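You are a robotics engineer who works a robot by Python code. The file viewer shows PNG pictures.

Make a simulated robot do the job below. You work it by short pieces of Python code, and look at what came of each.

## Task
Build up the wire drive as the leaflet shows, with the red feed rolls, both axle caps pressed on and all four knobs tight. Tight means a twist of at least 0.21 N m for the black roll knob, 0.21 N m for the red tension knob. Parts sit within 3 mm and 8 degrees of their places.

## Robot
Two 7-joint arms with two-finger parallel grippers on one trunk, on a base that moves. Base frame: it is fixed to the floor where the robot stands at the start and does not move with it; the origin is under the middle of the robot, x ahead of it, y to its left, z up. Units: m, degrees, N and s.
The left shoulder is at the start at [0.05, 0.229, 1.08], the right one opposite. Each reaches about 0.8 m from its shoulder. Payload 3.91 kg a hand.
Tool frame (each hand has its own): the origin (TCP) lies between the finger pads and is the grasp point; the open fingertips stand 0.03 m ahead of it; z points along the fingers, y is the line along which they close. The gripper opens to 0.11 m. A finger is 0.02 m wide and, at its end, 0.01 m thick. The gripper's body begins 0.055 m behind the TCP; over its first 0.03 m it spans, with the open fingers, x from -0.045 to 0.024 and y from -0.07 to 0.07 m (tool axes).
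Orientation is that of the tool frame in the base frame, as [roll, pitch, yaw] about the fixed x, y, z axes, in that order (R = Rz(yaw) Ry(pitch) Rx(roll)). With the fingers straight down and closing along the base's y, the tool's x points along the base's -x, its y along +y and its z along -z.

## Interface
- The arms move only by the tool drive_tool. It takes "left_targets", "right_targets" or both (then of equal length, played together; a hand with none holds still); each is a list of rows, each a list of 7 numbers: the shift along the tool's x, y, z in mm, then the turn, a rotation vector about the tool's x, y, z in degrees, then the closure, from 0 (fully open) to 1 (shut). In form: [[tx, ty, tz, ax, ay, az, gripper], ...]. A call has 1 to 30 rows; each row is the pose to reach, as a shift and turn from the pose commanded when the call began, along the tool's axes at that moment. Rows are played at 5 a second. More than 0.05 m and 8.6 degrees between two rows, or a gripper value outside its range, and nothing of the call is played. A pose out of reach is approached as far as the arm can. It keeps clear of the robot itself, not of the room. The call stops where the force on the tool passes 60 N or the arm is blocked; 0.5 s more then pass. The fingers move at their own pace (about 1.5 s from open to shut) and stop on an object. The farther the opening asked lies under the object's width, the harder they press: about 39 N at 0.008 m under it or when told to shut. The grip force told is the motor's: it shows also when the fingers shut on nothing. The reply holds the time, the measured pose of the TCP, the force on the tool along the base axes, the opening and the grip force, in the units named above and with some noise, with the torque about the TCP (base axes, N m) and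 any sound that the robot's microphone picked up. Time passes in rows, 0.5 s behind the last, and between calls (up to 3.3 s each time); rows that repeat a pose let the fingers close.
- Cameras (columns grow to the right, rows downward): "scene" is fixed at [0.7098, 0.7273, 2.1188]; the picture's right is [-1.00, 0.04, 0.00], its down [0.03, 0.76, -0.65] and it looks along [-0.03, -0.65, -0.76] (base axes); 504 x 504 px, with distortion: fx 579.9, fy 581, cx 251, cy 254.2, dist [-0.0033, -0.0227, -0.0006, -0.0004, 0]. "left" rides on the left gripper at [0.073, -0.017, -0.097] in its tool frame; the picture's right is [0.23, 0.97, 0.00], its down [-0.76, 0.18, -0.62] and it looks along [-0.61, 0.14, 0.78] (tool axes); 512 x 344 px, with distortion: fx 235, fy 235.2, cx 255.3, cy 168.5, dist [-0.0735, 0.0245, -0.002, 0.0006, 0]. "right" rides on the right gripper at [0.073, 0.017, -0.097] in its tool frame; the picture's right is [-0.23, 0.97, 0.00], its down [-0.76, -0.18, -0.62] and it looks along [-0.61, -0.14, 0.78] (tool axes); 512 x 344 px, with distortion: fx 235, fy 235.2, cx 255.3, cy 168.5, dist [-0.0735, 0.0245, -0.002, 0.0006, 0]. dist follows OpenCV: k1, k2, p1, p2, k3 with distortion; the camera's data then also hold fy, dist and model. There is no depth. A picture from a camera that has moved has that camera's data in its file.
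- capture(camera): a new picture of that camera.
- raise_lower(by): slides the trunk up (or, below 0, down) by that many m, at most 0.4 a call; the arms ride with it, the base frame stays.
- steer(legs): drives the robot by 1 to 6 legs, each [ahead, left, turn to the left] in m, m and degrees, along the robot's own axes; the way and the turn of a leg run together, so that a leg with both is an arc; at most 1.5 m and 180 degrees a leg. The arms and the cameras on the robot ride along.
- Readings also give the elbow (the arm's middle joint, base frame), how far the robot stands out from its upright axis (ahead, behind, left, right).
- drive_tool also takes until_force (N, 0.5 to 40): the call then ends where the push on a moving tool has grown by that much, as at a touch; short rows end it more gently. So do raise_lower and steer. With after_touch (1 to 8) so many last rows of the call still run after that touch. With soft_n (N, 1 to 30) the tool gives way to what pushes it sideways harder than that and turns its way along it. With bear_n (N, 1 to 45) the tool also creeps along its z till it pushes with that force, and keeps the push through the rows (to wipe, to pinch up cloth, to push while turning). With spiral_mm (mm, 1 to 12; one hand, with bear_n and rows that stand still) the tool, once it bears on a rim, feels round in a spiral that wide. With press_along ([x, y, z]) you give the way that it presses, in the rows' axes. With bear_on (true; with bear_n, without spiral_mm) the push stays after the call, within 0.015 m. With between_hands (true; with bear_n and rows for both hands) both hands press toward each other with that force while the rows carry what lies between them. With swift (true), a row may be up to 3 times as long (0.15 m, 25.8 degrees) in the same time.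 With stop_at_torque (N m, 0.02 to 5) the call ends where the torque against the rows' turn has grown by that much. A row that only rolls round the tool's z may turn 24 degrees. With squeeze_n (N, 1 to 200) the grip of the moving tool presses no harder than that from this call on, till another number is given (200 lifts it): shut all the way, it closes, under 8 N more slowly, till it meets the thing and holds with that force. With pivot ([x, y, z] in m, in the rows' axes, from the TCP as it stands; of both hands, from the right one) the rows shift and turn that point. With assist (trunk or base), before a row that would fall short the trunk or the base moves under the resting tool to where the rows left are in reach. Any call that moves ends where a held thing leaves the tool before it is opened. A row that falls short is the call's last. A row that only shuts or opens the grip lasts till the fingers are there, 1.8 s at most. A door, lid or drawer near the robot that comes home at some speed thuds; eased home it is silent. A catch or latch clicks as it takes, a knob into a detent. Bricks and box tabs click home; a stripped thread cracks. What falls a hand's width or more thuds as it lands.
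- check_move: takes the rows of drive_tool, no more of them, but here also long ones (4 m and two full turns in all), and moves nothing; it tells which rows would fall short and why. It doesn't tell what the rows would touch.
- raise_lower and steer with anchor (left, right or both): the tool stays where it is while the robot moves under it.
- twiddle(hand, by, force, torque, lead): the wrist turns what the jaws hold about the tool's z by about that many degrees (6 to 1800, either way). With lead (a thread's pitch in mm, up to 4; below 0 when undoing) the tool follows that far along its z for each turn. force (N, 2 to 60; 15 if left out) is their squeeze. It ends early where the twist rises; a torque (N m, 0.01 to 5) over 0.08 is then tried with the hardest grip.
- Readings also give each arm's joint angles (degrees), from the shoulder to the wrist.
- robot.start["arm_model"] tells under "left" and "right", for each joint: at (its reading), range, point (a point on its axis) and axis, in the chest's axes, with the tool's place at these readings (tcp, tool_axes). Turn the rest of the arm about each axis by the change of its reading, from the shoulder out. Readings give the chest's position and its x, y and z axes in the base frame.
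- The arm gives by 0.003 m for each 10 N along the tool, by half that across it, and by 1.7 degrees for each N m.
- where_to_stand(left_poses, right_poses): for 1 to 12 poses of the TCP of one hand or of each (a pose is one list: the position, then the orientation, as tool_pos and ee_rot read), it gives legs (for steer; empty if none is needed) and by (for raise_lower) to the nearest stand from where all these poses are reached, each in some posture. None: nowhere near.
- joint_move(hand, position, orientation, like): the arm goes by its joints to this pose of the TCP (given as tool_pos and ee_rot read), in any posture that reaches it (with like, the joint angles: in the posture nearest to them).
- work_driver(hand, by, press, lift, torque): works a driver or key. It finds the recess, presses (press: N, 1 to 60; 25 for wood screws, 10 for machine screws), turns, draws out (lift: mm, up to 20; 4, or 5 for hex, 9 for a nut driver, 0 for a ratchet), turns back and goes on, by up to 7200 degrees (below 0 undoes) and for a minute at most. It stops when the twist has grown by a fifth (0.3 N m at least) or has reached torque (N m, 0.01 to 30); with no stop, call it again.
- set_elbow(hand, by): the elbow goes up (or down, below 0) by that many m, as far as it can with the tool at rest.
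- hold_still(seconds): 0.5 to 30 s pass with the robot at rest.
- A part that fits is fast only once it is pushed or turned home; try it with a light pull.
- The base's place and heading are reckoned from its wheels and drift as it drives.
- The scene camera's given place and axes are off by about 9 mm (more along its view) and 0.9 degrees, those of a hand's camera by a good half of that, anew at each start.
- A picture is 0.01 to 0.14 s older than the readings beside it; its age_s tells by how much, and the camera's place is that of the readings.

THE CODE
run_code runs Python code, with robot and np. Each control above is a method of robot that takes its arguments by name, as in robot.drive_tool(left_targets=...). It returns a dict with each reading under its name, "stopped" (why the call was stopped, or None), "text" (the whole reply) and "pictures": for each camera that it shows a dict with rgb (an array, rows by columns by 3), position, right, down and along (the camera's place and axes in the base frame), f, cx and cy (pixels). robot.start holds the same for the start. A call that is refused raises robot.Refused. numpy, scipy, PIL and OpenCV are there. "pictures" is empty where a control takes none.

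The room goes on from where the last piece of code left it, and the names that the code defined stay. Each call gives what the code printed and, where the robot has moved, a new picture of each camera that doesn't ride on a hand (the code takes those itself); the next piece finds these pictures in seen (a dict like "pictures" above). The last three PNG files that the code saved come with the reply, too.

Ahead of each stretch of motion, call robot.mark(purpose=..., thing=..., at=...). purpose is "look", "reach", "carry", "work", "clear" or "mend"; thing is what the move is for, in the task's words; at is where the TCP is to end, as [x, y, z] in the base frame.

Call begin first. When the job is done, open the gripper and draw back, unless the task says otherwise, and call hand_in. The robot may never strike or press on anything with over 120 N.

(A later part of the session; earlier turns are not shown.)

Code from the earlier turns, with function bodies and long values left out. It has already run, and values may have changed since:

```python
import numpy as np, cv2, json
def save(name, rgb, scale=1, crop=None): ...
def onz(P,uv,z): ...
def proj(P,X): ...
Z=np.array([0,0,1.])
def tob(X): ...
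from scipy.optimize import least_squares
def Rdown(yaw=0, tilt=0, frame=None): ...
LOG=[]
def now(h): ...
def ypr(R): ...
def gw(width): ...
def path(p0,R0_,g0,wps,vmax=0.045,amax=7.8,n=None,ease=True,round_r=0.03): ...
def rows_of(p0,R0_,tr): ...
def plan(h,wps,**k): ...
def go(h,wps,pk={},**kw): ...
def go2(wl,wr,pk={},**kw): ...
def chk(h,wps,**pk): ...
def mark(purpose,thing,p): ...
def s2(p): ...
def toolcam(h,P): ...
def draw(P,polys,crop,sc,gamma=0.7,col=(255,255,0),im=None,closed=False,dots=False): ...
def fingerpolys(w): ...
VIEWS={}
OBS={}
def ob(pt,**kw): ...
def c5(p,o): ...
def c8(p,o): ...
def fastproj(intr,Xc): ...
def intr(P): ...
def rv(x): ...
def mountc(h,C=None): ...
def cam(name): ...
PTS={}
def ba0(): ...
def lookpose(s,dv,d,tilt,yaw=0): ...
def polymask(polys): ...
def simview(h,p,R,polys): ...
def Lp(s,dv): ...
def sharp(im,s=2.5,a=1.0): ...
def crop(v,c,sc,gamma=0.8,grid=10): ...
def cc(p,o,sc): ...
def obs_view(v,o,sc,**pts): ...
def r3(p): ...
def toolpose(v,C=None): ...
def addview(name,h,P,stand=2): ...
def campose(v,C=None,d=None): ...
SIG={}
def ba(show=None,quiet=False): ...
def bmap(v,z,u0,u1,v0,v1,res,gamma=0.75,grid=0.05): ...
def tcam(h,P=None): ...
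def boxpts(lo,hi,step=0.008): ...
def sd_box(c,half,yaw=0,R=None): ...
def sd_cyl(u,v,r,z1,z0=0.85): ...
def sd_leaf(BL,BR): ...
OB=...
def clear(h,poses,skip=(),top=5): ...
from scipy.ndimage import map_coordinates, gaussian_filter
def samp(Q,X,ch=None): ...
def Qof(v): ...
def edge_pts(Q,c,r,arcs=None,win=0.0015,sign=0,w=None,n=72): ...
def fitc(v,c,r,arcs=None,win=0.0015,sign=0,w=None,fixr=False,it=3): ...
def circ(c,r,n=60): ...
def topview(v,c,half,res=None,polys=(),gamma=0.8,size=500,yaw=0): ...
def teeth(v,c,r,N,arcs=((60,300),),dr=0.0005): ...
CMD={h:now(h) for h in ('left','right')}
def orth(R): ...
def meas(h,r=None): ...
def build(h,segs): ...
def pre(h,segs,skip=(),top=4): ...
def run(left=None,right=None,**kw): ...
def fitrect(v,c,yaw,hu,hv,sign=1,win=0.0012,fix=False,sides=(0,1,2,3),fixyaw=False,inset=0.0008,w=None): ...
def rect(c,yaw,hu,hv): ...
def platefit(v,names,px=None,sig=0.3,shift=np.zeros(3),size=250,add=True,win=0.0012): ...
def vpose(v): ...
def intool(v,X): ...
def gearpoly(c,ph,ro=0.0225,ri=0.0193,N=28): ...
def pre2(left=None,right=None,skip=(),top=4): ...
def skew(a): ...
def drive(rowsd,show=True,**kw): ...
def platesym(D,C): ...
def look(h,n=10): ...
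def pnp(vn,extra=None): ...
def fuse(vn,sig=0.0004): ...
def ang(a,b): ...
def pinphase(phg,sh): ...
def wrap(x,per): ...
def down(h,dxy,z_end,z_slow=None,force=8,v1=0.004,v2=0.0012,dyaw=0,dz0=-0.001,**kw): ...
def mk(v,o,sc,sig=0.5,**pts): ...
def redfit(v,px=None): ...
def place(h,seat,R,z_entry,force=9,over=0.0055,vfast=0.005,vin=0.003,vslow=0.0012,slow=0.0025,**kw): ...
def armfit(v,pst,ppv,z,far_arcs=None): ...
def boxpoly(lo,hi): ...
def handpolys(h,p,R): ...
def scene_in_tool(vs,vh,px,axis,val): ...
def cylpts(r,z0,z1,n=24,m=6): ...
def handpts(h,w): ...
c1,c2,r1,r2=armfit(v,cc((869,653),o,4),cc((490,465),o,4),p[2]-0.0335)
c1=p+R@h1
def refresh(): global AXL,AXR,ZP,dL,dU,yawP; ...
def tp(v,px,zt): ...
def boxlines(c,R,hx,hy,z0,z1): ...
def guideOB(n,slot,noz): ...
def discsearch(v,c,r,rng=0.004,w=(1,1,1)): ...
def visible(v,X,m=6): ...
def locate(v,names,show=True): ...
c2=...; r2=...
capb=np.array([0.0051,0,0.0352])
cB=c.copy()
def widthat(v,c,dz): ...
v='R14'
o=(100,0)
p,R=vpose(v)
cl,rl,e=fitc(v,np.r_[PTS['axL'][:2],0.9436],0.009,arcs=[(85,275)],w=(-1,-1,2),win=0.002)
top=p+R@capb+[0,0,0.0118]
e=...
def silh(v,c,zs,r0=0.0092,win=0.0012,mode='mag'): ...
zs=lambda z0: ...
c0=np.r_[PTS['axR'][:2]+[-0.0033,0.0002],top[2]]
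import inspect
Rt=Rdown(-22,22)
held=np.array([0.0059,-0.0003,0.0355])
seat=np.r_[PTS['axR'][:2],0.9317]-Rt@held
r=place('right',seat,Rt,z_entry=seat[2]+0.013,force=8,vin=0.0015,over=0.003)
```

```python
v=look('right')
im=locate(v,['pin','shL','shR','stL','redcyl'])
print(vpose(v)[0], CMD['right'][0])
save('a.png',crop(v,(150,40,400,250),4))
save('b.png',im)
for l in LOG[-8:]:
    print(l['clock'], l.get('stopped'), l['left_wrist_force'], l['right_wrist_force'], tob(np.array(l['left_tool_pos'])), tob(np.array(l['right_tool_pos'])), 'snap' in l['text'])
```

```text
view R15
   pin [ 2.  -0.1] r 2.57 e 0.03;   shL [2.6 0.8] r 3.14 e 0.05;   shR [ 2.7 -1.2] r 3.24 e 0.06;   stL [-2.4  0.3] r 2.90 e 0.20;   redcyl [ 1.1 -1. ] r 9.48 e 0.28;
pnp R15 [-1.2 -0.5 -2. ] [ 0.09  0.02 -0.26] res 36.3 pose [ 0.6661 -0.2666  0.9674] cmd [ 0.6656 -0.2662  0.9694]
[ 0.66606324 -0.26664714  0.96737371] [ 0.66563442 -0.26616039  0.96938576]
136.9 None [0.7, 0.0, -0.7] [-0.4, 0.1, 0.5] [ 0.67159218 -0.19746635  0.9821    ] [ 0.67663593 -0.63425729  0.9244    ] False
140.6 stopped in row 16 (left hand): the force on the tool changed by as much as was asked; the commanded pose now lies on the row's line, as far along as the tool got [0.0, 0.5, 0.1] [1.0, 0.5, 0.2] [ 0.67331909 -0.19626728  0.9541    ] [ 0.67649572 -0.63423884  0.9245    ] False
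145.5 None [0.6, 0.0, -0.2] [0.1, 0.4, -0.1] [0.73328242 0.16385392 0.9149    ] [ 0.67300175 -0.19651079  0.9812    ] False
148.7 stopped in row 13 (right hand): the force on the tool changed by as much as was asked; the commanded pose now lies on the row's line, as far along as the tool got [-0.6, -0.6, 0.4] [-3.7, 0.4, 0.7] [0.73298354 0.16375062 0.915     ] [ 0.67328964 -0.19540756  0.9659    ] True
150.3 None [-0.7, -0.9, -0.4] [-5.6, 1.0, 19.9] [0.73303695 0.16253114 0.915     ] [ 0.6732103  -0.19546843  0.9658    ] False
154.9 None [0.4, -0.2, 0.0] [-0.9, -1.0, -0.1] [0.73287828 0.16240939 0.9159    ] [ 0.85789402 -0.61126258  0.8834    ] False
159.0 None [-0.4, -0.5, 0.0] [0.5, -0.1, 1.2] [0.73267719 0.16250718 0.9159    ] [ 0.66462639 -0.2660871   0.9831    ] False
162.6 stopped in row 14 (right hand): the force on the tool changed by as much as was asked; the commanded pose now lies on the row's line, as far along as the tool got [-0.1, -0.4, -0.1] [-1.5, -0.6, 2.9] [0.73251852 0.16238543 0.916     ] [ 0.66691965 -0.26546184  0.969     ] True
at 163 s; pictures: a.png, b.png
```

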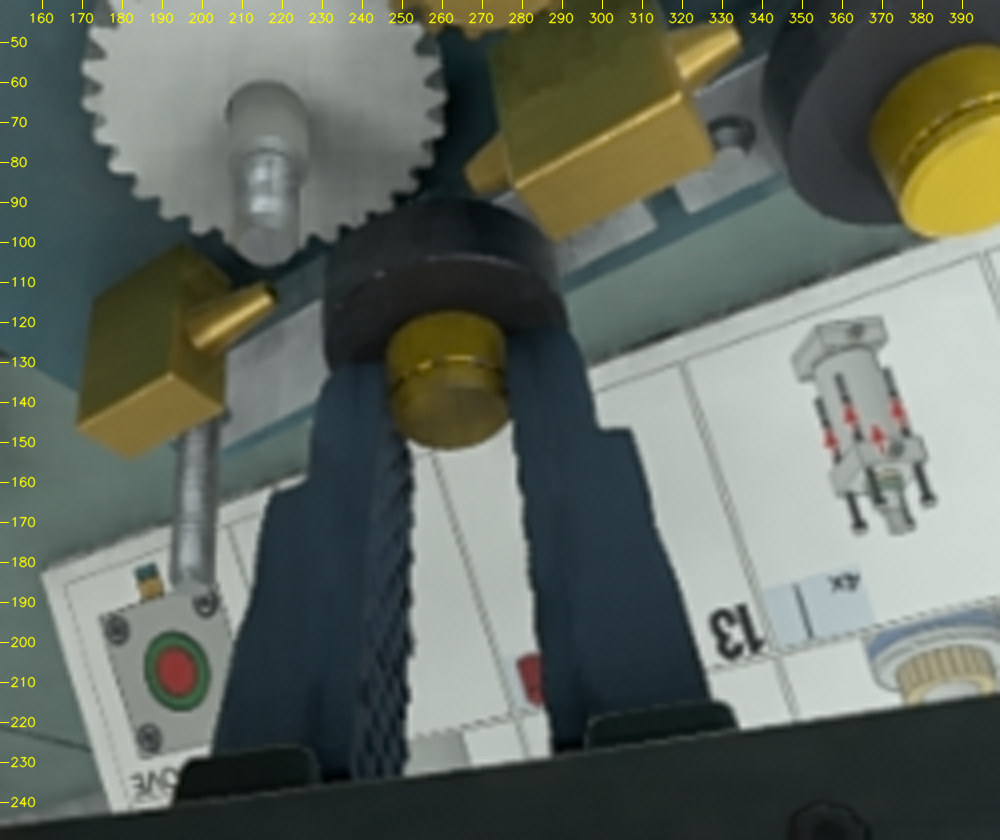

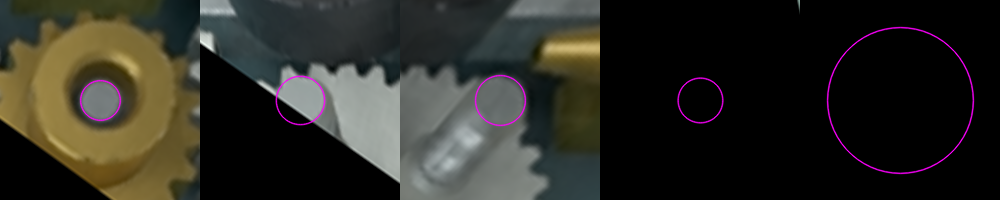

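```python
print(type(OBS), list(OBS.keys())[:5] if hasattr(OBS,'keys') else None)
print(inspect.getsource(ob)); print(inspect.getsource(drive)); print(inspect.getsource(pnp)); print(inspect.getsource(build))
print({k:(v if len(str(v))<200 else '...') for k,v in OB.items()} if isinstance(OB,dict) else OB)
save('a.png',crop('L35',(180,50,340,190),6))
```

```text
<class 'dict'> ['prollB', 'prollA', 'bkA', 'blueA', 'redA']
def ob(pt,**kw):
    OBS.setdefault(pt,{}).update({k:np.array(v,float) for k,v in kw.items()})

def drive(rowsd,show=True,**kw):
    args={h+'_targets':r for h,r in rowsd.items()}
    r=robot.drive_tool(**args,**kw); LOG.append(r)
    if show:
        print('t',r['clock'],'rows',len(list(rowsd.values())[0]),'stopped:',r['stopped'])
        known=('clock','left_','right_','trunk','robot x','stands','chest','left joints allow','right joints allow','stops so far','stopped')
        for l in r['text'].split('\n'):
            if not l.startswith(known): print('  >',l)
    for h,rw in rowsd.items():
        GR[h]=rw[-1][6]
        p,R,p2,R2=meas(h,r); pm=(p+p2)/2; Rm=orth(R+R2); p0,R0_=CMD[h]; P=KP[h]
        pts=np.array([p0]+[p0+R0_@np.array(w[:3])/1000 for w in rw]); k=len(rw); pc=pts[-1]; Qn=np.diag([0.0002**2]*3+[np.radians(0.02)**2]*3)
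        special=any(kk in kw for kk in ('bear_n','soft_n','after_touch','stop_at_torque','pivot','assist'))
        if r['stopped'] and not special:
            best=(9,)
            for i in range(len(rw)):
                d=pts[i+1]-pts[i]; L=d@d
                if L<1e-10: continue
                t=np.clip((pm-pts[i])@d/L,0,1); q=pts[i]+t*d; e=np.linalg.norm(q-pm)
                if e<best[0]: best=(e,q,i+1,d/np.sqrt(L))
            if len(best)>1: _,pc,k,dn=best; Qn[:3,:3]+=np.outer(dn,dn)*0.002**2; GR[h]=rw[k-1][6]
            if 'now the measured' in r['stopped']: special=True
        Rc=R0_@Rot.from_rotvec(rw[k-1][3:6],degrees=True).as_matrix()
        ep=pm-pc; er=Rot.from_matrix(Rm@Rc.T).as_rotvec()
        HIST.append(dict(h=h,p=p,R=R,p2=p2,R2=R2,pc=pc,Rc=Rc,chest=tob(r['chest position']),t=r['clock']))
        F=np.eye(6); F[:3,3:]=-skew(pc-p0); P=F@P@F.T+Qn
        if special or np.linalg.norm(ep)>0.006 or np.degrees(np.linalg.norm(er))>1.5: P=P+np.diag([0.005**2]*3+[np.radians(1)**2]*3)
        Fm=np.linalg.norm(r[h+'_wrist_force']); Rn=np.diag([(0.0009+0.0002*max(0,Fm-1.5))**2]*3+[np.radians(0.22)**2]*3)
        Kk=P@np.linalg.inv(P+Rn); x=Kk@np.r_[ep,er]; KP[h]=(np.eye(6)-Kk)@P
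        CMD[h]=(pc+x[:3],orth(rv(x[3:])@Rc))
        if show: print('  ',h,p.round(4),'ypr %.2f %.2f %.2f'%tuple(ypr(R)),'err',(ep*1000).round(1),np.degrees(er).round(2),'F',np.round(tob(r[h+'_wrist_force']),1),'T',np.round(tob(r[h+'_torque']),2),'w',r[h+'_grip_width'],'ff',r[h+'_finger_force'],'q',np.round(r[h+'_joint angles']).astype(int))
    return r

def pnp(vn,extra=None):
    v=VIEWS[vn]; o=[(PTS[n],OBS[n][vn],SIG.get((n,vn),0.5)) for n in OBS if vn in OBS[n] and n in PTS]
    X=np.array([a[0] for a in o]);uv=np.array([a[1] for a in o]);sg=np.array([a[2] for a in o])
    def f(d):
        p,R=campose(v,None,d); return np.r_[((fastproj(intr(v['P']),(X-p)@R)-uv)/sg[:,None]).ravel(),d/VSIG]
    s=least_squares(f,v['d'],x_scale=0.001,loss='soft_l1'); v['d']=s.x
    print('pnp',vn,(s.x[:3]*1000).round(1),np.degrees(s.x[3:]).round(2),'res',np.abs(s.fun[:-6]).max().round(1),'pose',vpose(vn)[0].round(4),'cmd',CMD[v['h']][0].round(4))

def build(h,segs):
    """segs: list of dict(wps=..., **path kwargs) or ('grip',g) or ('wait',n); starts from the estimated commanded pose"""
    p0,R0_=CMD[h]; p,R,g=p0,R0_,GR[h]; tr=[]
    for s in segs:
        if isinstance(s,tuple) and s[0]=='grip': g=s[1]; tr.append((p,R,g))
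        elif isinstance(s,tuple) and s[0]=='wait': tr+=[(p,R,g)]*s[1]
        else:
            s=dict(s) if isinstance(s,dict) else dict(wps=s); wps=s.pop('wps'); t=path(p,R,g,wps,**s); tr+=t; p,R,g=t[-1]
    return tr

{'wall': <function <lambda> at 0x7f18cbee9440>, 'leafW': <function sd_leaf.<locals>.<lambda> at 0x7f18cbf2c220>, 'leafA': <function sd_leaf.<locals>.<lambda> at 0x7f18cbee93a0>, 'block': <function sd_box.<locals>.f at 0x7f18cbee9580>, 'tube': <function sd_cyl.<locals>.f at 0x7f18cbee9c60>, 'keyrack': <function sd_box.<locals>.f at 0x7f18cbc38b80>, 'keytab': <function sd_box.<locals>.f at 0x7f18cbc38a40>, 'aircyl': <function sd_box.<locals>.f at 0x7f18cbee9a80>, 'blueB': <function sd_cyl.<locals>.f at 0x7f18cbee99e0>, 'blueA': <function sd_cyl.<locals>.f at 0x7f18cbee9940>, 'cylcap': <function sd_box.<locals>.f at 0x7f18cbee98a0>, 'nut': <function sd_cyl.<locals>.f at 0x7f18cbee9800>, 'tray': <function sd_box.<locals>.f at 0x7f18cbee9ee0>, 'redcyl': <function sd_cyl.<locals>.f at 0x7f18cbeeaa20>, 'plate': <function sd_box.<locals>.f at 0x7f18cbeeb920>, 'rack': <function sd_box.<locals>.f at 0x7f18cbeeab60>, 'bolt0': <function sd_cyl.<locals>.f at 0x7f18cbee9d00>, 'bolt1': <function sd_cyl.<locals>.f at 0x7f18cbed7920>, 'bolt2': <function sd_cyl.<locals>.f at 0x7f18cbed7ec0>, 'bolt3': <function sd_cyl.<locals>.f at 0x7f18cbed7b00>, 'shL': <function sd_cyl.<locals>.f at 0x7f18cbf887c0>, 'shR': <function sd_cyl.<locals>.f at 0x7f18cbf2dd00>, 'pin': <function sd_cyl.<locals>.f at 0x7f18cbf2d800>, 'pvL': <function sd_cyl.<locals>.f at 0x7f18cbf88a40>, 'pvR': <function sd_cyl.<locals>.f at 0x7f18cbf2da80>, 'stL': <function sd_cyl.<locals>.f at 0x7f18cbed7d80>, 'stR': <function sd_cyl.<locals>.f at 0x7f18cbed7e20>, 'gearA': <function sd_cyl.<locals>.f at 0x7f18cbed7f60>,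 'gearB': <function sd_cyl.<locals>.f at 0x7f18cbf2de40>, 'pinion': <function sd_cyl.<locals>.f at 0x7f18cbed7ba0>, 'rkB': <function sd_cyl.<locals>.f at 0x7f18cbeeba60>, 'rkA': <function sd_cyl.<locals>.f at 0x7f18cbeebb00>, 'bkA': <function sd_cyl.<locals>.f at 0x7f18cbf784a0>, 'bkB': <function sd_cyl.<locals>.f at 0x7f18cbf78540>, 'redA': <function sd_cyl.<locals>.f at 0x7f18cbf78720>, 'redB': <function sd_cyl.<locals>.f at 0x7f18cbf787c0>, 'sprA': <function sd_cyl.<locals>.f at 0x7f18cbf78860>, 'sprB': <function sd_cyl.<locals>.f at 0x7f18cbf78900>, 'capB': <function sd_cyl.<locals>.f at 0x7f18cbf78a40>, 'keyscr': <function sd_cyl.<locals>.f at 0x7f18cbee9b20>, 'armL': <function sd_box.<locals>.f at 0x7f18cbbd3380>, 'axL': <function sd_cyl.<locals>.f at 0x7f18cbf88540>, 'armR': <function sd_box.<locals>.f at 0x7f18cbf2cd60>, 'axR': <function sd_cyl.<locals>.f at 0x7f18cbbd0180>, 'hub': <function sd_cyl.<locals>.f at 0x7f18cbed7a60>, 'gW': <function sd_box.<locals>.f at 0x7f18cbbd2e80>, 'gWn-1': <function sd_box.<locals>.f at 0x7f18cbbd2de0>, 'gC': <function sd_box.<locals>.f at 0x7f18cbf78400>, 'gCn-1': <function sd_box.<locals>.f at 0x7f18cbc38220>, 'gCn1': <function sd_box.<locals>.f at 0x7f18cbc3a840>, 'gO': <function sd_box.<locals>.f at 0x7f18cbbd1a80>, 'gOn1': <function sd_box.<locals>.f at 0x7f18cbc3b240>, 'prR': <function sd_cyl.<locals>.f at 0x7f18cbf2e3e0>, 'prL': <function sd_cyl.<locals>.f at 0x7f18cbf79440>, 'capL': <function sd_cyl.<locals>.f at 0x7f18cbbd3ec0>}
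at 163 s; pictures: a.png
```

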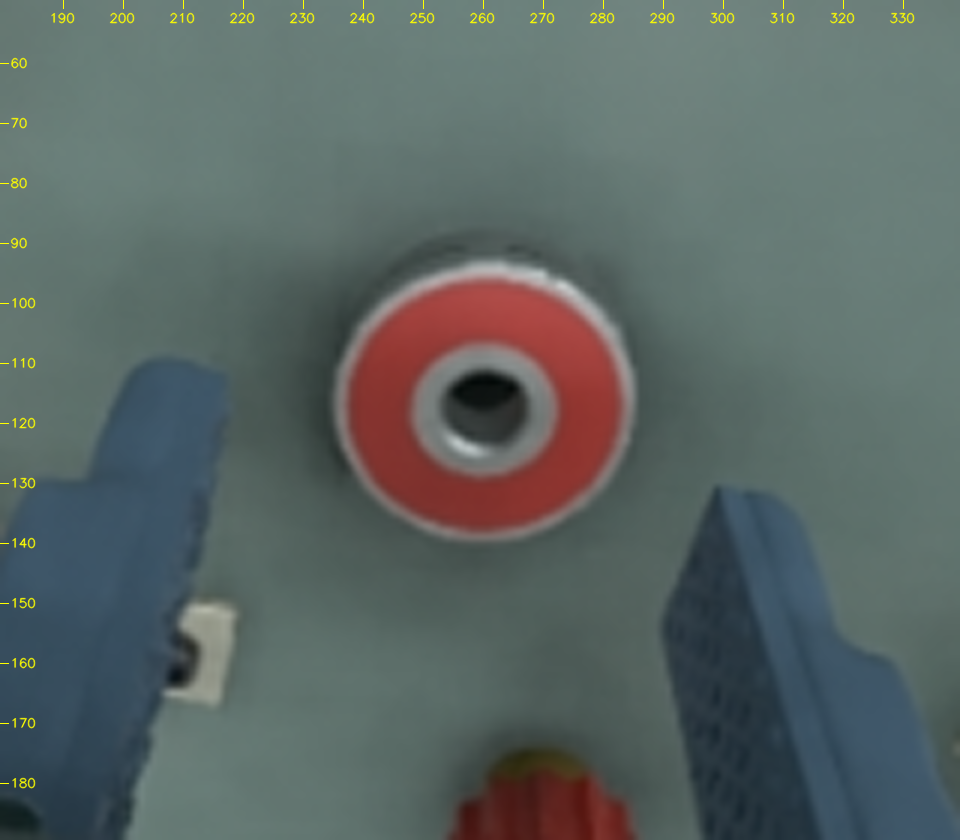

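```python
for n in ['stL','redcyl','shL']:
    OBS[n].pop('R15',None)
VIEWS['R15']['d']=np.zeros(6); pnp('R15')
# cap B top
for z in (0.9436,0.945,0.9465):
    c,r_,e=fitc('R15',np.r_[PTS['axR'][:2],z],0.009,arcs=[(-70,70)],win=0.002)
    print(z,((c-PTS['axR'])*1e3).round(1),r_,e)
Q=cam('R15')
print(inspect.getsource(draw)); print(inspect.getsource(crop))
v='L35'
for z in (0.8589,):
    c=onz(cam(v),(260.5,117.5),z)
    c1,r1,e=fitc(v,c,0.0170,w=(-1,1,0),win=0.0012); print(c1,r1,e)
    c2,r2,e=fitc(v,c,0.0093,w=(-1,1,0),win=0.0012); print(c2,r2,e)
    c3,r3,e=fitc(v,c,0.0187,win=0.001,sign=-1); print(c3,r3,e)
save('a.png',topview(v,c1,0.03,polys=[circ(c1,r1),circ(c2,r2),circ(c3,r3)],size=700))
print(vpose(v)[0],CMD['left'][0], PTS['redA'], OBS['redA'].keys())
```

```text
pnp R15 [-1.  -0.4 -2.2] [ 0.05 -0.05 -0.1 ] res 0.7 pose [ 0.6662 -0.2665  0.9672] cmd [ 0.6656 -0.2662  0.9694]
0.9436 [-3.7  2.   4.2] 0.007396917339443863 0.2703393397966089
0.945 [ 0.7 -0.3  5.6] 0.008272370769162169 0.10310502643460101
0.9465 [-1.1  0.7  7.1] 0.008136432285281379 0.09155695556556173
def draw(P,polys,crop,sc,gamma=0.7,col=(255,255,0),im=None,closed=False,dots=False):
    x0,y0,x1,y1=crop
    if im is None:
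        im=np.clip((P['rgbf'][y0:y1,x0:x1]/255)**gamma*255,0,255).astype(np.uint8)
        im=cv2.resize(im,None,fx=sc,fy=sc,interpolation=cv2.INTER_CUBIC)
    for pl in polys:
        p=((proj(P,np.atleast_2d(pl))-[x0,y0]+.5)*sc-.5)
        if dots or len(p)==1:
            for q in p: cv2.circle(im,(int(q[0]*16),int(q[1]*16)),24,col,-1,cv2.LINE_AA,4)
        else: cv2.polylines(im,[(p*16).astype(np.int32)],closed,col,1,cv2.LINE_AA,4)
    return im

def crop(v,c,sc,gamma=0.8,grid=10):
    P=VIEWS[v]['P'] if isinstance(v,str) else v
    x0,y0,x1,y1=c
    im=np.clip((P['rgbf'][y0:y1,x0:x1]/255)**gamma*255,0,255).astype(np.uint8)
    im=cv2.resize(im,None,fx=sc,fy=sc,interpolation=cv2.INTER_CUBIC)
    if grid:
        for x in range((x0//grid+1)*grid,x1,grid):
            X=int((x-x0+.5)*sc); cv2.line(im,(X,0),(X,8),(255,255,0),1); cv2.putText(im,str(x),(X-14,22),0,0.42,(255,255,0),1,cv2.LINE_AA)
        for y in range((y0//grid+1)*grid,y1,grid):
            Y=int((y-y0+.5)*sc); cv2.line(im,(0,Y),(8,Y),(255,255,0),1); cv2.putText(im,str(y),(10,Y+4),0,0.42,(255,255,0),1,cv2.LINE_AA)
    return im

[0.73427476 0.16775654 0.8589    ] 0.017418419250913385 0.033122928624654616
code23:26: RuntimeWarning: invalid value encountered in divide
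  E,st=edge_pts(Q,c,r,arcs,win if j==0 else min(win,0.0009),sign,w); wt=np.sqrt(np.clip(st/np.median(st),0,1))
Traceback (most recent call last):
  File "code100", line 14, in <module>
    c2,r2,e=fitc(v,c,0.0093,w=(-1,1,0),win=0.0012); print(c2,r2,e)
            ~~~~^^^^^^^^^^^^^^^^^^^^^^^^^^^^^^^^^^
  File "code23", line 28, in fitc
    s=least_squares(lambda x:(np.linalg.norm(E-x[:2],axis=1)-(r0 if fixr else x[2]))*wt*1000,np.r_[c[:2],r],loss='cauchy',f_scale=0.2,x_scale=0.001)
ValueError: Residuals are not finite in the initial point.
at 163 s; pictures: none, as the robot has not moved
```

```python
Q=cam('R15')
pl=[]
for ax in ('axL','axR'):
    a=PTS[ax]
    pl+= [circ(np.r_[a[:2],0.9317],0.009),circ(np.r_[a[:2],0.9436],0.009),circ(np.r_[a[:2],0.9317],0.01875)]
save('a.png',draw(Q,pl,(220,30,420,170),5))
v='L35'
c=onz(cam(v),(260.5,117.5),0.8589)
c1,r1,e=fitc(v,c,0.0170,w=(-1,1,0),win=0.0012); print(c1,r1,e)
c2,r2,e=fitc(v,c,0.0093,w=(1,-1,0),win=0.0012); print(c2,r2,e)
c3,r3,e=fitc(v,c1,0.0187,win=0.001,sign=-1); print(c3,r3,e)
save('b.png',topview(v,c1,0.03,polys=[circ(c1,r1),circ(c2,r2),circ(c3,r3)],size=700))
print(vpose(v)[0],CMD['left'][0], PTS['redA'], OBS['redA'].keys())
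```

```text
[0.73427476 0.16775654 0.8589    ] 0.017418419250913385 0.033122928624654616
[0.73423079 0.16770973 0.8589    ] 0.009052792826772927 0.02706981840870183
[0.73403933 0.16779714 0.8589    ] 0.01901436088463711 0.08340978921547328
[0.73386941 0.16424399 0.91484322] [0.73348491 0.16468111 0.91490434] [0.73328951 0.16481237 0.85892065] dict_keys(['S0', 'R0', 'L1'])
at 163 s; pictures: a.png, b.png
```

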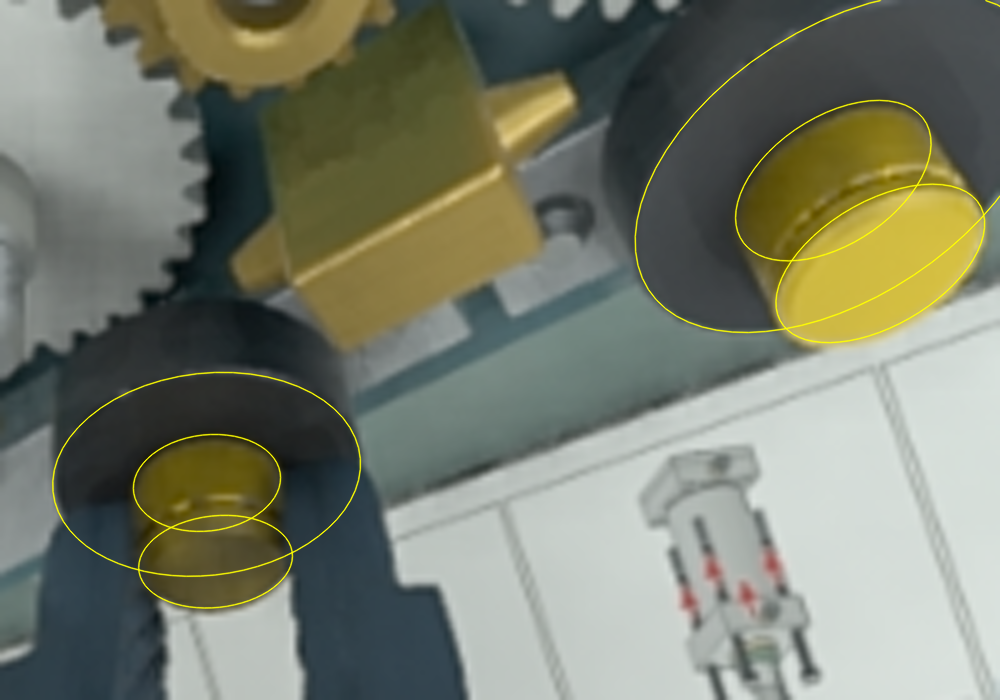

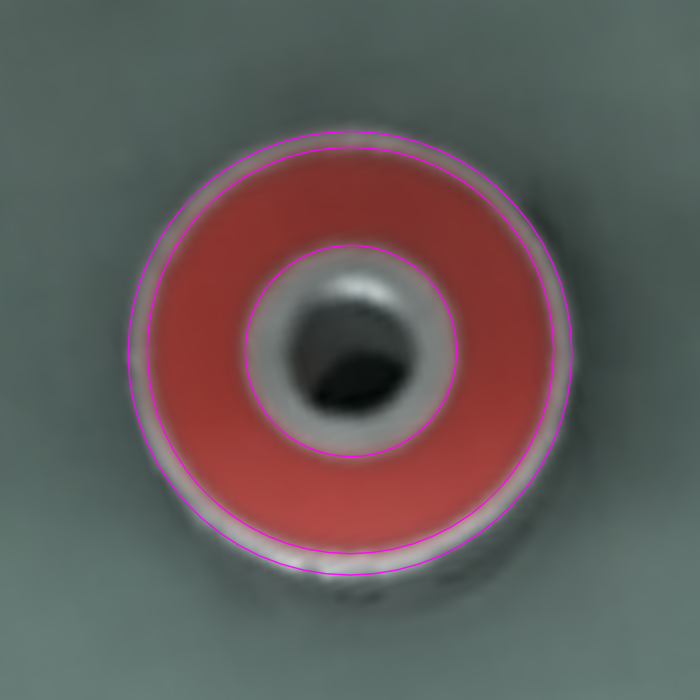

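```python
OB['capR']=sd_cyl(PTS['axR'][0],PTS['axR'][1],0.009,0.9436); OB.pop('capB',None)
c=onz(cam('L35'),proj(cam('L35'),c1),0.861); off=CMD['left'][0]-vpose('L35')[0]; print(c,off)
gA=np.r_[c[:2]+off[:2],0.8865]
p,R=CMD['right']
park=np.array([0.60,-0.54,1.04]); Rp=Rdown(30,20)
right=[dict(wps=[(p+[0,0,-0.003],R,None)],n=2,ease=False),('wait',1),dict(wps=[(p+[0,0,-0.001],R,None)],n=1,ease=False),('grip',gw(0.026)),
       dict(wps=[(p+[0,0,0.035],R,None),(p+[-0.01,-0.06,0.07],None,None),(park,Rp,None)])]
left=[dict(wps=[(gA+[0,0,0.012],Rdown(0,0),gw(0.05)),(gA,None,None)],vmax=0.008)]
print(pre2(left,right,skip=('redA','capR','axR','prR')))
print(len(build('right',right)),len(build('left',left)))
```

```text
[0.73328719 0.16747035 0.861     ] [-3.84499057e-04  4.37123706e-04  6.11196455e-05]
16 rows; right hand would fall short: row 15, 16 (row 15: joint 7 at its end (1 is at the shoulder); short by 0.014 m and 3.0 degrees; another posture of the arm reaches the last pose; with assist the robot looks for a place from which the rows are in reach)
   left 6 rack 31.6f, tube 41.5b, rkA 47.2f, block 54.0b
   right 16 gOn1 9.2f, gO 11.6f, pvR 13.3f, armR 15.4f
   min hand distance 0.44
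False
16 6
at 163 s; pictures: scene
```

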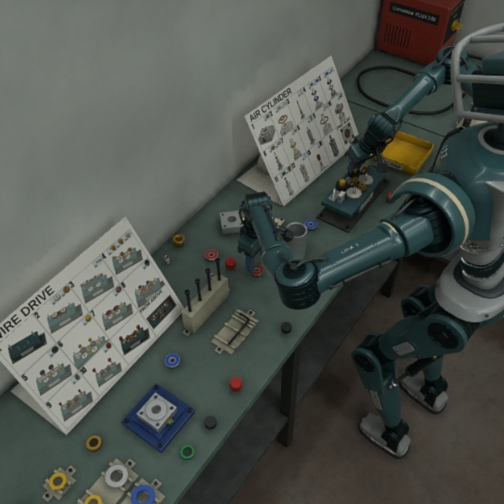

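```python
for park,Rp in [(np.array([0.64,-0.52,1.04]),Rdown(10,10)),(np.array([0.62,-0.52,1.04]),Rdown(15,10)),(np.array([0.62,-0.52,1.04]),Rdown(20,10))]:
    right=[dict(wps=[(p+[0,0,-0.003],R,None)],n=2,ease=False),('wait',1),dict(wps=[(p+[0,0,-0.001],R,None)],n=1,ease=False),('grip',gw(0.026)),
       dict(wps=[(p+[0,0,0.035],R,None),(p+[-0.01,-0.06,0.07],None,None),(park,Rp,None)])]
    print(pre2(None,right,skip=('redA','capR','axR','prR')))
    cp=park+Rp@np.array([0.073,0.017,-0.097]); ax=np.array([[-0.23,0.97,0],[-0.76,-0.18,-0.62],[-0.61,-0.14,0.78]])
    for n in ('shL','shR','stL','stR'):
        x=ax@Rp.T@(PTS[n]-cp); print(n,(255+235*x[0]/x[2]).round(),(168+235*x[1]/x[2]).round(),end='; ')
    print()
```

```text
14 rows; every row is in reach
   right 14 gOn1 9.2f, gO 11.6f, pvR 13.3f, armR 15.4f
True
shL 672.0 37.0; shR 578.0 43.0; stL 691.0 90.0; stR 485.0 102.0; 
14 rows; every row is in reach
   right 14 gOn1 9.2f, gO 11.6f, pvR 13.3f, armR 15.4f
True
shL 602.0 94.0; shR 530.0 93.0; stL 616.0 137.0; stR 454.0 136.0; 
15 rows; every row is in reach
   right 15 gOn1 9.2f, gO 11.6f, pvR 13.3f, armR 15.4f
True
shL 568.0 119.0; shR 507.0 113.0; stL 577.0 159.0; stR 438.0 149.0;
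at 163 s; pictures: scene
```

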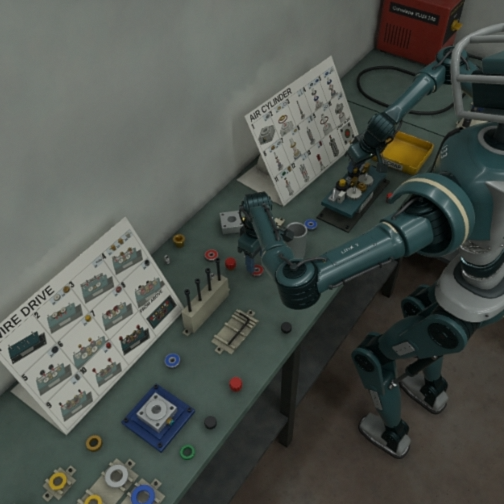

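```python
park=np.array([0.62,-0.55,1.04])
mark('work','axle cap',p+[0,0,-0.003])
r=run(right=[dict(wps=[(p+[0,0,-0.004],R,None)],n=3,ease=False),('wait',1)],until_force=16)
p2,R2=CMD['right']
right=[('grip',gw(0.026)),dict(wps=[(p2+[0,0,0.035],R2,None),(p2+[-0.01,-0.06,0.07],None,None),(park,Rdown(-22,15),None)])]
left=[dict(wps=[(gA+[0,0,0.012],Rdown(0,0),gw(0.05)),(gA,None,None)],vmax=0.008)]
ok=pre2(left,right,skip=('redA','capR','axR','prR'))
if ok:
    mark('reach','red feed roll',gA)
    r=run(left,right)
    v=look('left'); save('a.png',crop(v,(170,60,360,230),5))
```

```text
t 163.6 rows 4 stopped: None
   right [ 0.6671 -0.2677  0.9686] ypr -21.95 22.14 -0.17 err [ 1.4 -0.4  3.4] [-0.16 -0.12  0.02] F [-3.3 -2.8  9.6] T [-0.13 -0.03 -0.01] w 0.0167 ff 38.6 q [  91   24 -103  115 -116   84  -74]
10 rows; every row is in reach
   left 6 rack 31.6f, tube 41.5b, rkA 47.2f, block 54.0b
   right 10 gOn1 7.0f, pvR 10.8f, gO 11.5f, gC 14.8f
   min hand distance 0.44
t 166.7 rows 10 stopped: None
   left [0.7349 0.1665 0.8866] ypr 0.11 0.06 0.01 err [ 1.  -1.9  0. ] [ 0.06 -0.13  0.16] F [ 0.  -0.9  0.1] T [ 0.01 -0.02 -0.01] w 0.0507 ff 0.2 q [ 60  72 -76 103  77 -77  42]
   right [ 0.6197 -0.5504  1.0388] ypr -22.29 14.83 0.16 err [-0.3  0.1 -2.1] [ 0.19  0.01 -0.3 ] F [ 0.1 -0.   0.6] T [ 0.01  0.02 -0.03] w 0.0257 ff 0.1 q [  98   75  -96  118  -99   82 -124]
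view L36
at 167 s; pictures: scene, a.png
```

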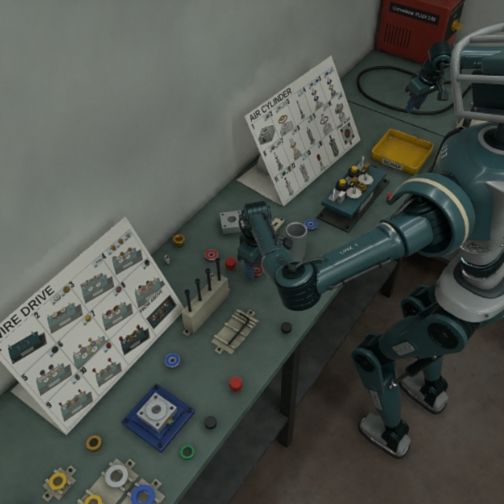

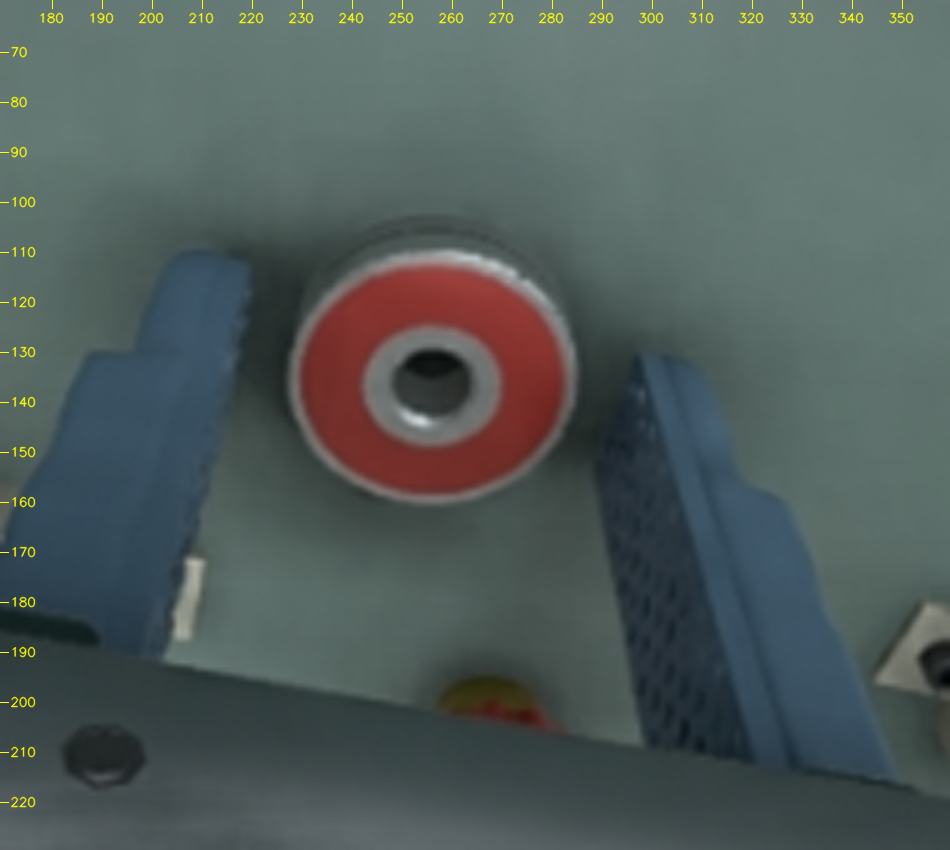

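```python
def redfit(v,px,z):
    c=onz(cam(v),px,z)
    c1,r1,e=fitc(v,c,0.0172,w=(-1,1,0),win=0.0012)
    c2,r2,e=fitc(v,c1,0.0090,w=(1,-1,0),win=0.0012)
    return (c1+c2)/2,r1,r2
for z in (0.858,0.860,0.862,0.864):
    a=redfit('L35',(260.5,117.5),z); b=redfit('L36',(256,136),z)
    ta=intool('L35',a[0]); tb=intool('L36',b[0])
    print(z,np.round(a[1]*1e3,2),np.round(b[1]*1e3,2),np.round(a[2]*1e3,2),np.round(b[2]*1e3,2),(ta*1e3).round(2),(tb*1e3).round(2))
print(vpose('L35')[0],vpose('L36')[0],VIEWS['L35']['cmd'][0],VIEWS['L36']['cmd'][0]); print(gA)
```

```text
0.858 17.51 17.58 9.1 9.13 [-0.75  3.56 56.85] [-1.39  0.43 28.53]
0.86 17.3 17.32 8.99 8.99 [ 0.18  3.29 54.85] [-0.24  0.15 26.53]
0.862 17.09 17.06 8.88 8.86 [ 1.12  3.02 52.85] [ 0.9  -0.13 24.53]
0.864 16.87 16.8 8.77 8.72 [ 2.06  2.75 50.84] [ 2.04 -0.41 22.52]
[0.73386941 0.16424399 0.91484322] [0.73349158 0.1667912  0.88652661] [0.73348491 0.16468111 0.91490434] [0.73310228 0.16761583 0.88651007]
[0.73290269 0.16790747 0.8865    ]
at 167 s; pictures: none, as the robot has not moved
```

```python
p,R=CMD['left']; R0=Rdown(0,0)
g=p+[0,0,-0.0003]
hov=np.r_[PTS['shL'][:2],0.990]
left=[dict(wps=[(g,R0,gw(0.043))],n=1,ease=False),('grip',1.0),
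      dict(wps=[(g+[0,0,0.03],None,None),(np.array([0.715,0.135,1.01]),None,None),(np.array([0.66,-0.02,1.03]),None,None),(np.r_[hov[:2]+[0,0.025],1.02],None,None),(hov,None,None)],vmax=0.035)]
ok=pre2(left,None,skip=('redA',))
```

```text
18 rows; every row is in reach
   left 18 shL 17.2f, capL 26.3f, gC 28.2f, prL 31.5f
at 167 s; pictures: scene
```

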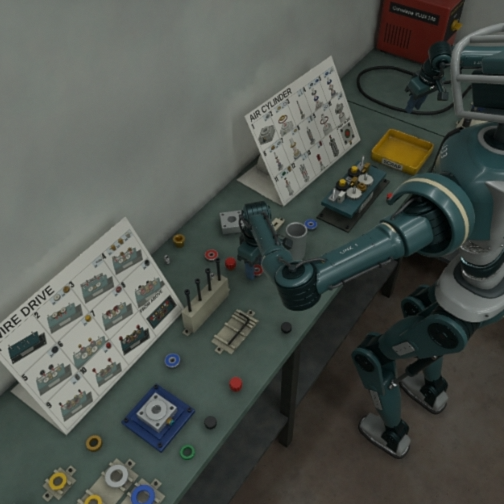

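```python
mark('carry','red feed roll',hov)
r=run(left,squeeze_n=25)
v=look('left')
im=locate(v,['pin','shR','stL','stR','redcyl'])
save('a.png',crop(v,(100,30,420,250),3)); save('b.png',im)
```

```text
t 171.4 rows 18 stopped: None
   left [ 0.6332 -0.1975  0.9874] ypr 0.05 0.14 0.15 err [-0.3 -0.4 -2.4] [ 0.13 -0.17  0.12] F [ 0.   0.6 -1.6] T [0.01 0.01 0.03] w 0.0373 ff 21.8 q [ 78  17 -82 106  80 -98  98]
view L37
   pin [1.3 1.5] r 2.61 e 0.03;   shR [1.3 1.6] r 2.82 e 0.06;   stL [ 1.8 -0.5] r 3.22 e 0.18;   stR [1.5 1.3] r 3.07 e 0.05;   redcyl [-0.9  2. ] r 10.63 e 0.16;
pnp L37 [-1.8 -1.6  0. ] [ 0.1  -0.32  0.27] res 6.9 pose [ 0.6314 -0.1989  0.9884] cmd [ 0.6333 -0.1971  0.9892]
at 171 s; pictures: scene, a.png, b.png
```

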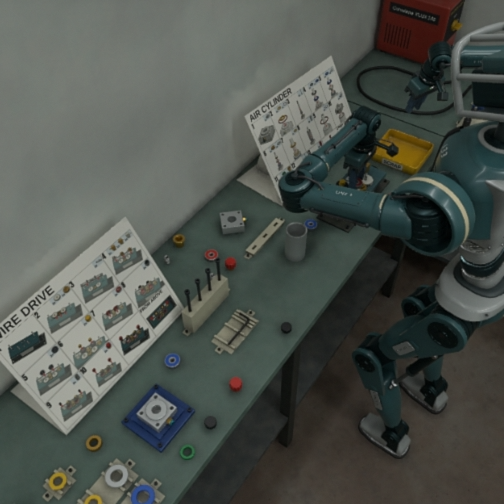

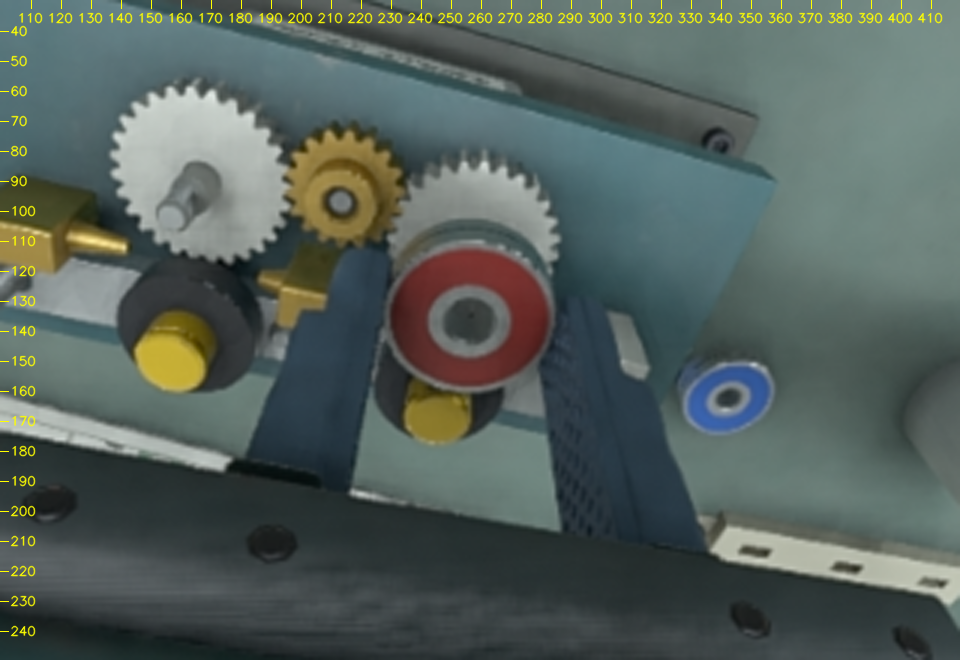

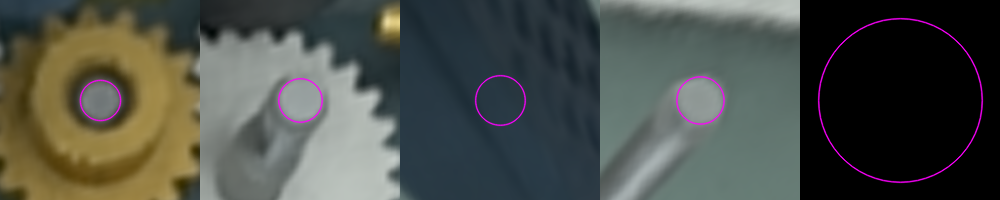

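```python
for n in ['stL','redcyl']: OBS[n].pop('L37',None)
VIEWS['L37']['d']=np.zeros(6); pnp('L37')
v='L37'
print(PTS['blueA'], OBS['blueA'].keys())
cb,rb,e=fitc(v,PTS['blueA'],0.0172,w=(1,0,-1),win=0.003); print('blue',(cb-PTS['blueA'])*1e3,rb,e)
cb2,rb2,e=fitc(v,cb,0.009,w=(-1,0,1),win=0.0015); print('blue',(cb2-PTS['blueA'])*1e3,rb2,e)
ims=[topview(v,cb,0.025,polys=[circ(cb,rb),circ(cb2,rb2)],size=330)]
for n in ('axR','axL'):
    c0=np.r_[PTS[n][:2],0.9436]
    c,r_,e=fitc(v,c0,0.0088,sign=-1,win=0.0012,arcs=None if n=='axR' else [(-100,100)]); print(n,(c-c0)*1e3,r_,e)
    ims.append(topview(v,c,0.015,polys=[circ(c,r_)],size=330))
save('b.png',np.hstack(ims))
pv,Rv=vpose(v)
for zt in (0.025,0.026,0.027):
    a=redfit(v,(256,136),pv[2]-zt); print(zt,np.round(a[1:],5),(intool(v,a[0])*1e3).round(2), ((a[0]-PTS['shL'])*1e3).round(2))
```

```text
pnp L37 [-1.1 -1.6 -0.3] [ 0.02  0.05 -0.01] res 0.7 pose [ 0.6321 -0.1989  0.9881] cmd [ 0.6333 -0.1971  0.9892]
[ 0.7002608  -0.06913783  0.85896374] dict_keys(['S0', 'R0', 'R1', 'R2', 'L8', 'L26'])
blue [ 0.3586474  -0.00513869  0.        ] 0.017169664986000453 0.07235877213478958
blue [ 0.22572207 -0.10568404  0.        ] 0.009058595808813068 0.0539208307444654
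axR [0.46604683 0.06064945 0.        ] 0.009098035491738946 0.08026449829691903
axL [0.82565091 0.08178753 0.        ] 0.009200951242872667 0.261891493254367
0.025 [0.01705 0.00892] [ 0.73 -0.03 25.  ] [-1.99 -1.86 20.26]
0.026 [0.01718 0.00898] [ 0.16  0.11 26.  ] [-1.42 -1.72 19.26]
0.027 [0.01731 0.00905] [-0.41  0.25 27.  ] [-0.85 -1.58 18.26]
at 171 s; pictures: b.png
```

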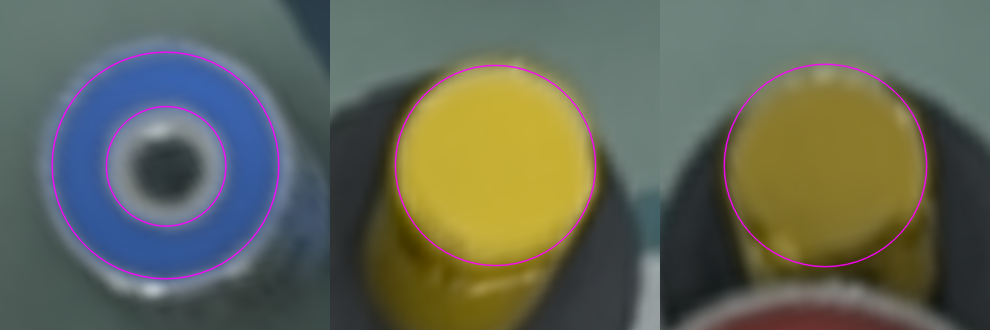

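```python
ob('blueA',L37=proj(cam(v),(cb+cb2)/2)); SIG[('blueA','L37')]=0.3
pnp('L37'); fuse('L37',0.0002); print(CMD['left'][0])
held=np.array([0.0000,0.00015,0.0262])
seat=np.r_[PTS['shL'][:2],0.9314]-R0@held
mark('carry','red feed roll',seat)
r=place('left',seat,R0,z_entry=0.9428+0.0382+0.002,force=6,over=0.002,vin=0.0025)
v=look('left'); save('a.png',crop(v,(170,60,360,230),5))
```

```text
pnp L37 [-1.1 -1.6 -0.3] [0.02 0.09 0.03] res 0.7 pose [ 0.632  -0.1989  0.9882] cmd [ 0.6333 -0.1971  0.9892]
[ 0.63217954 -0.19869451  0.98876396]
t 174.1 rows 16 stopped: stopped in row 11 (left hand): the force on the tool changed by as much as was asked; the commanded pose now lies on the row's line, as far along as the tool got
   left [ 0.6352 -0.1964  0.9662] ypr 0.09 -0.10 0.26 err [1.5 0.9 0. ] [0.28 0.05 0.14] F [-2.3  2.5 -1.4] T [ 0.1   0.04 -0.02] w 0.0372 ff 21.4 q [ 76  17 -84 106  77 -96  97]
view L38
at 174 s; pictures: scene, a.png
```

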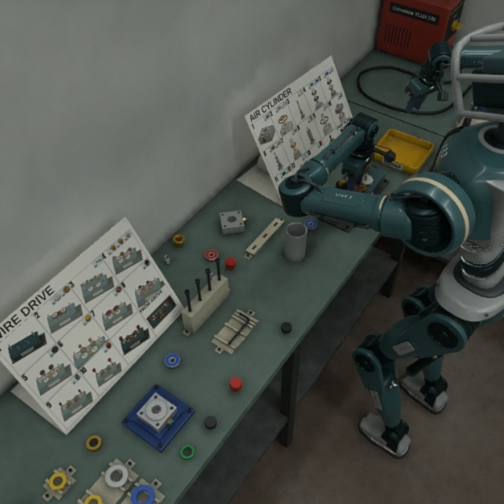

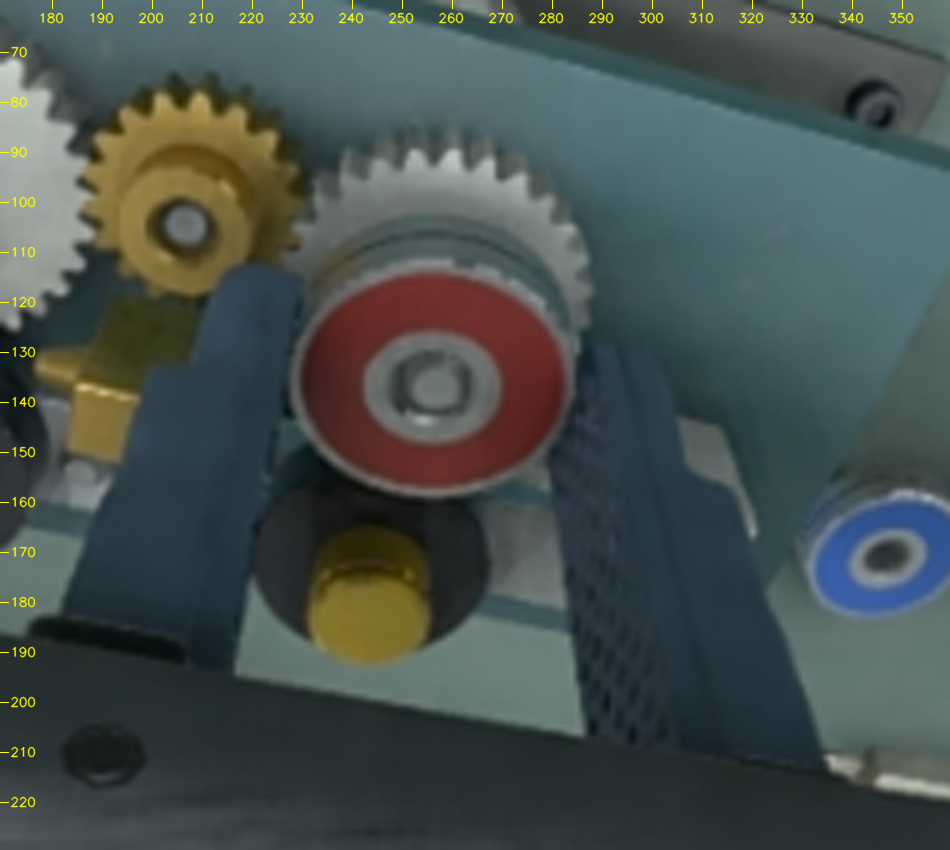

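```python
im=locate(v,['pin','shR','stR'])
cb,rb,e=fitc(v,PTS['blueA'],0.0172,w=(1,0,-1),win=0.003); ob('blueA',**{v:proj(cam(v),cb)}); SIG[('blueA',v)]=0.3; pnp(v)
pv,Rv=vpose(v)
def ringfit(v,c,r=0.0172,w=(-1,1,0)):
    Q=Qof(v); E,st=edge_pts(Q,c,r,None,0.0012,0,w); E=np.c_[E,np.full(len(E),c[2])]; px=proj(Q,E)
    cp=Q['position']; D=E-cp
    def f(x):
        n=np.array([x[3],x[4],1.]); n/=np.linalg.norm(n); t=((x[:3]-cp)@n)/(D@n); X=cp+D*t[:,None]
        return (np.linalg.norm(X-x[:3],axis=1)-r)*1000
    s=least_squares(f,np.r_[c,0,0],x_scale=[.001]*3+[.01]*2,loss='cauchy',f_scale=0.15)
    return s.x[:3],np.degrees(s.x[3:]),np.median(np.abs(s.fun))
for vv in ('L36','L37','L38'):
    a=redfit(vv,(256,136),vpose(vv)[0][2]-0.0262); c,t,e=ringfit(vv,a[0]); print(vv,(intool(vv,c)*1e3).round(2),t.round(2),round(e,3),((c-PTS['shL'])*1e3).round(2))
cs,rs,e=fitc(v,PTS['shL'],0.003,sign=-1,win=0.0007); print((cs-PTS['shL'])*1e3,rs,e)
save('b.png',np.hstack([im,topview(v,cs,0.013,polys=[circ(cs,rs)],size=200)]))
save('a.png',crop(v,(220,95,295,170),12))
```

```text
pin [0.3 1.2] r 2.59 e 0.03;   shR [ 2.4 -0.9] r 3.67 e 0.12;   stR [0.8 0.9] r 3.04 e 0.05;
pnp L38 [-0.4 -0.9 -0.3] [-0.04 -0.08 -0.14] res 9.3 pose [ 0.6344 -0.1972  0.967 ] cmd [ 0.6334 -0.1971  0.9673]
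pnp L38 [-0.4 -0.9 -0.4] [-0.08 -0.06 -0.12] res 9.4 pose [ 0.6344 -0.1972  0.9669] cmd [ 0.6334 -0.1971  0.9673]
L36 [ 0.33  0.03 25.6 ] [-0.06  0.13] 0.026 [ 99.83 363.87 -81.91]
L37 [ 0.28  0.12 25.95] [ 0.42 -0.15] 0.03 [-1.61 -1.7  19.37]
L38 [ 0.1   0.14 25.62] [6.2  0.59] 0.046 [ 0.93  0.09 -1.56]
[-0.07372793  0.32524863  0.        ] 0.0029942183915221466 0.06307101324128775
at 174 s; pictures: b.png, a.png
```

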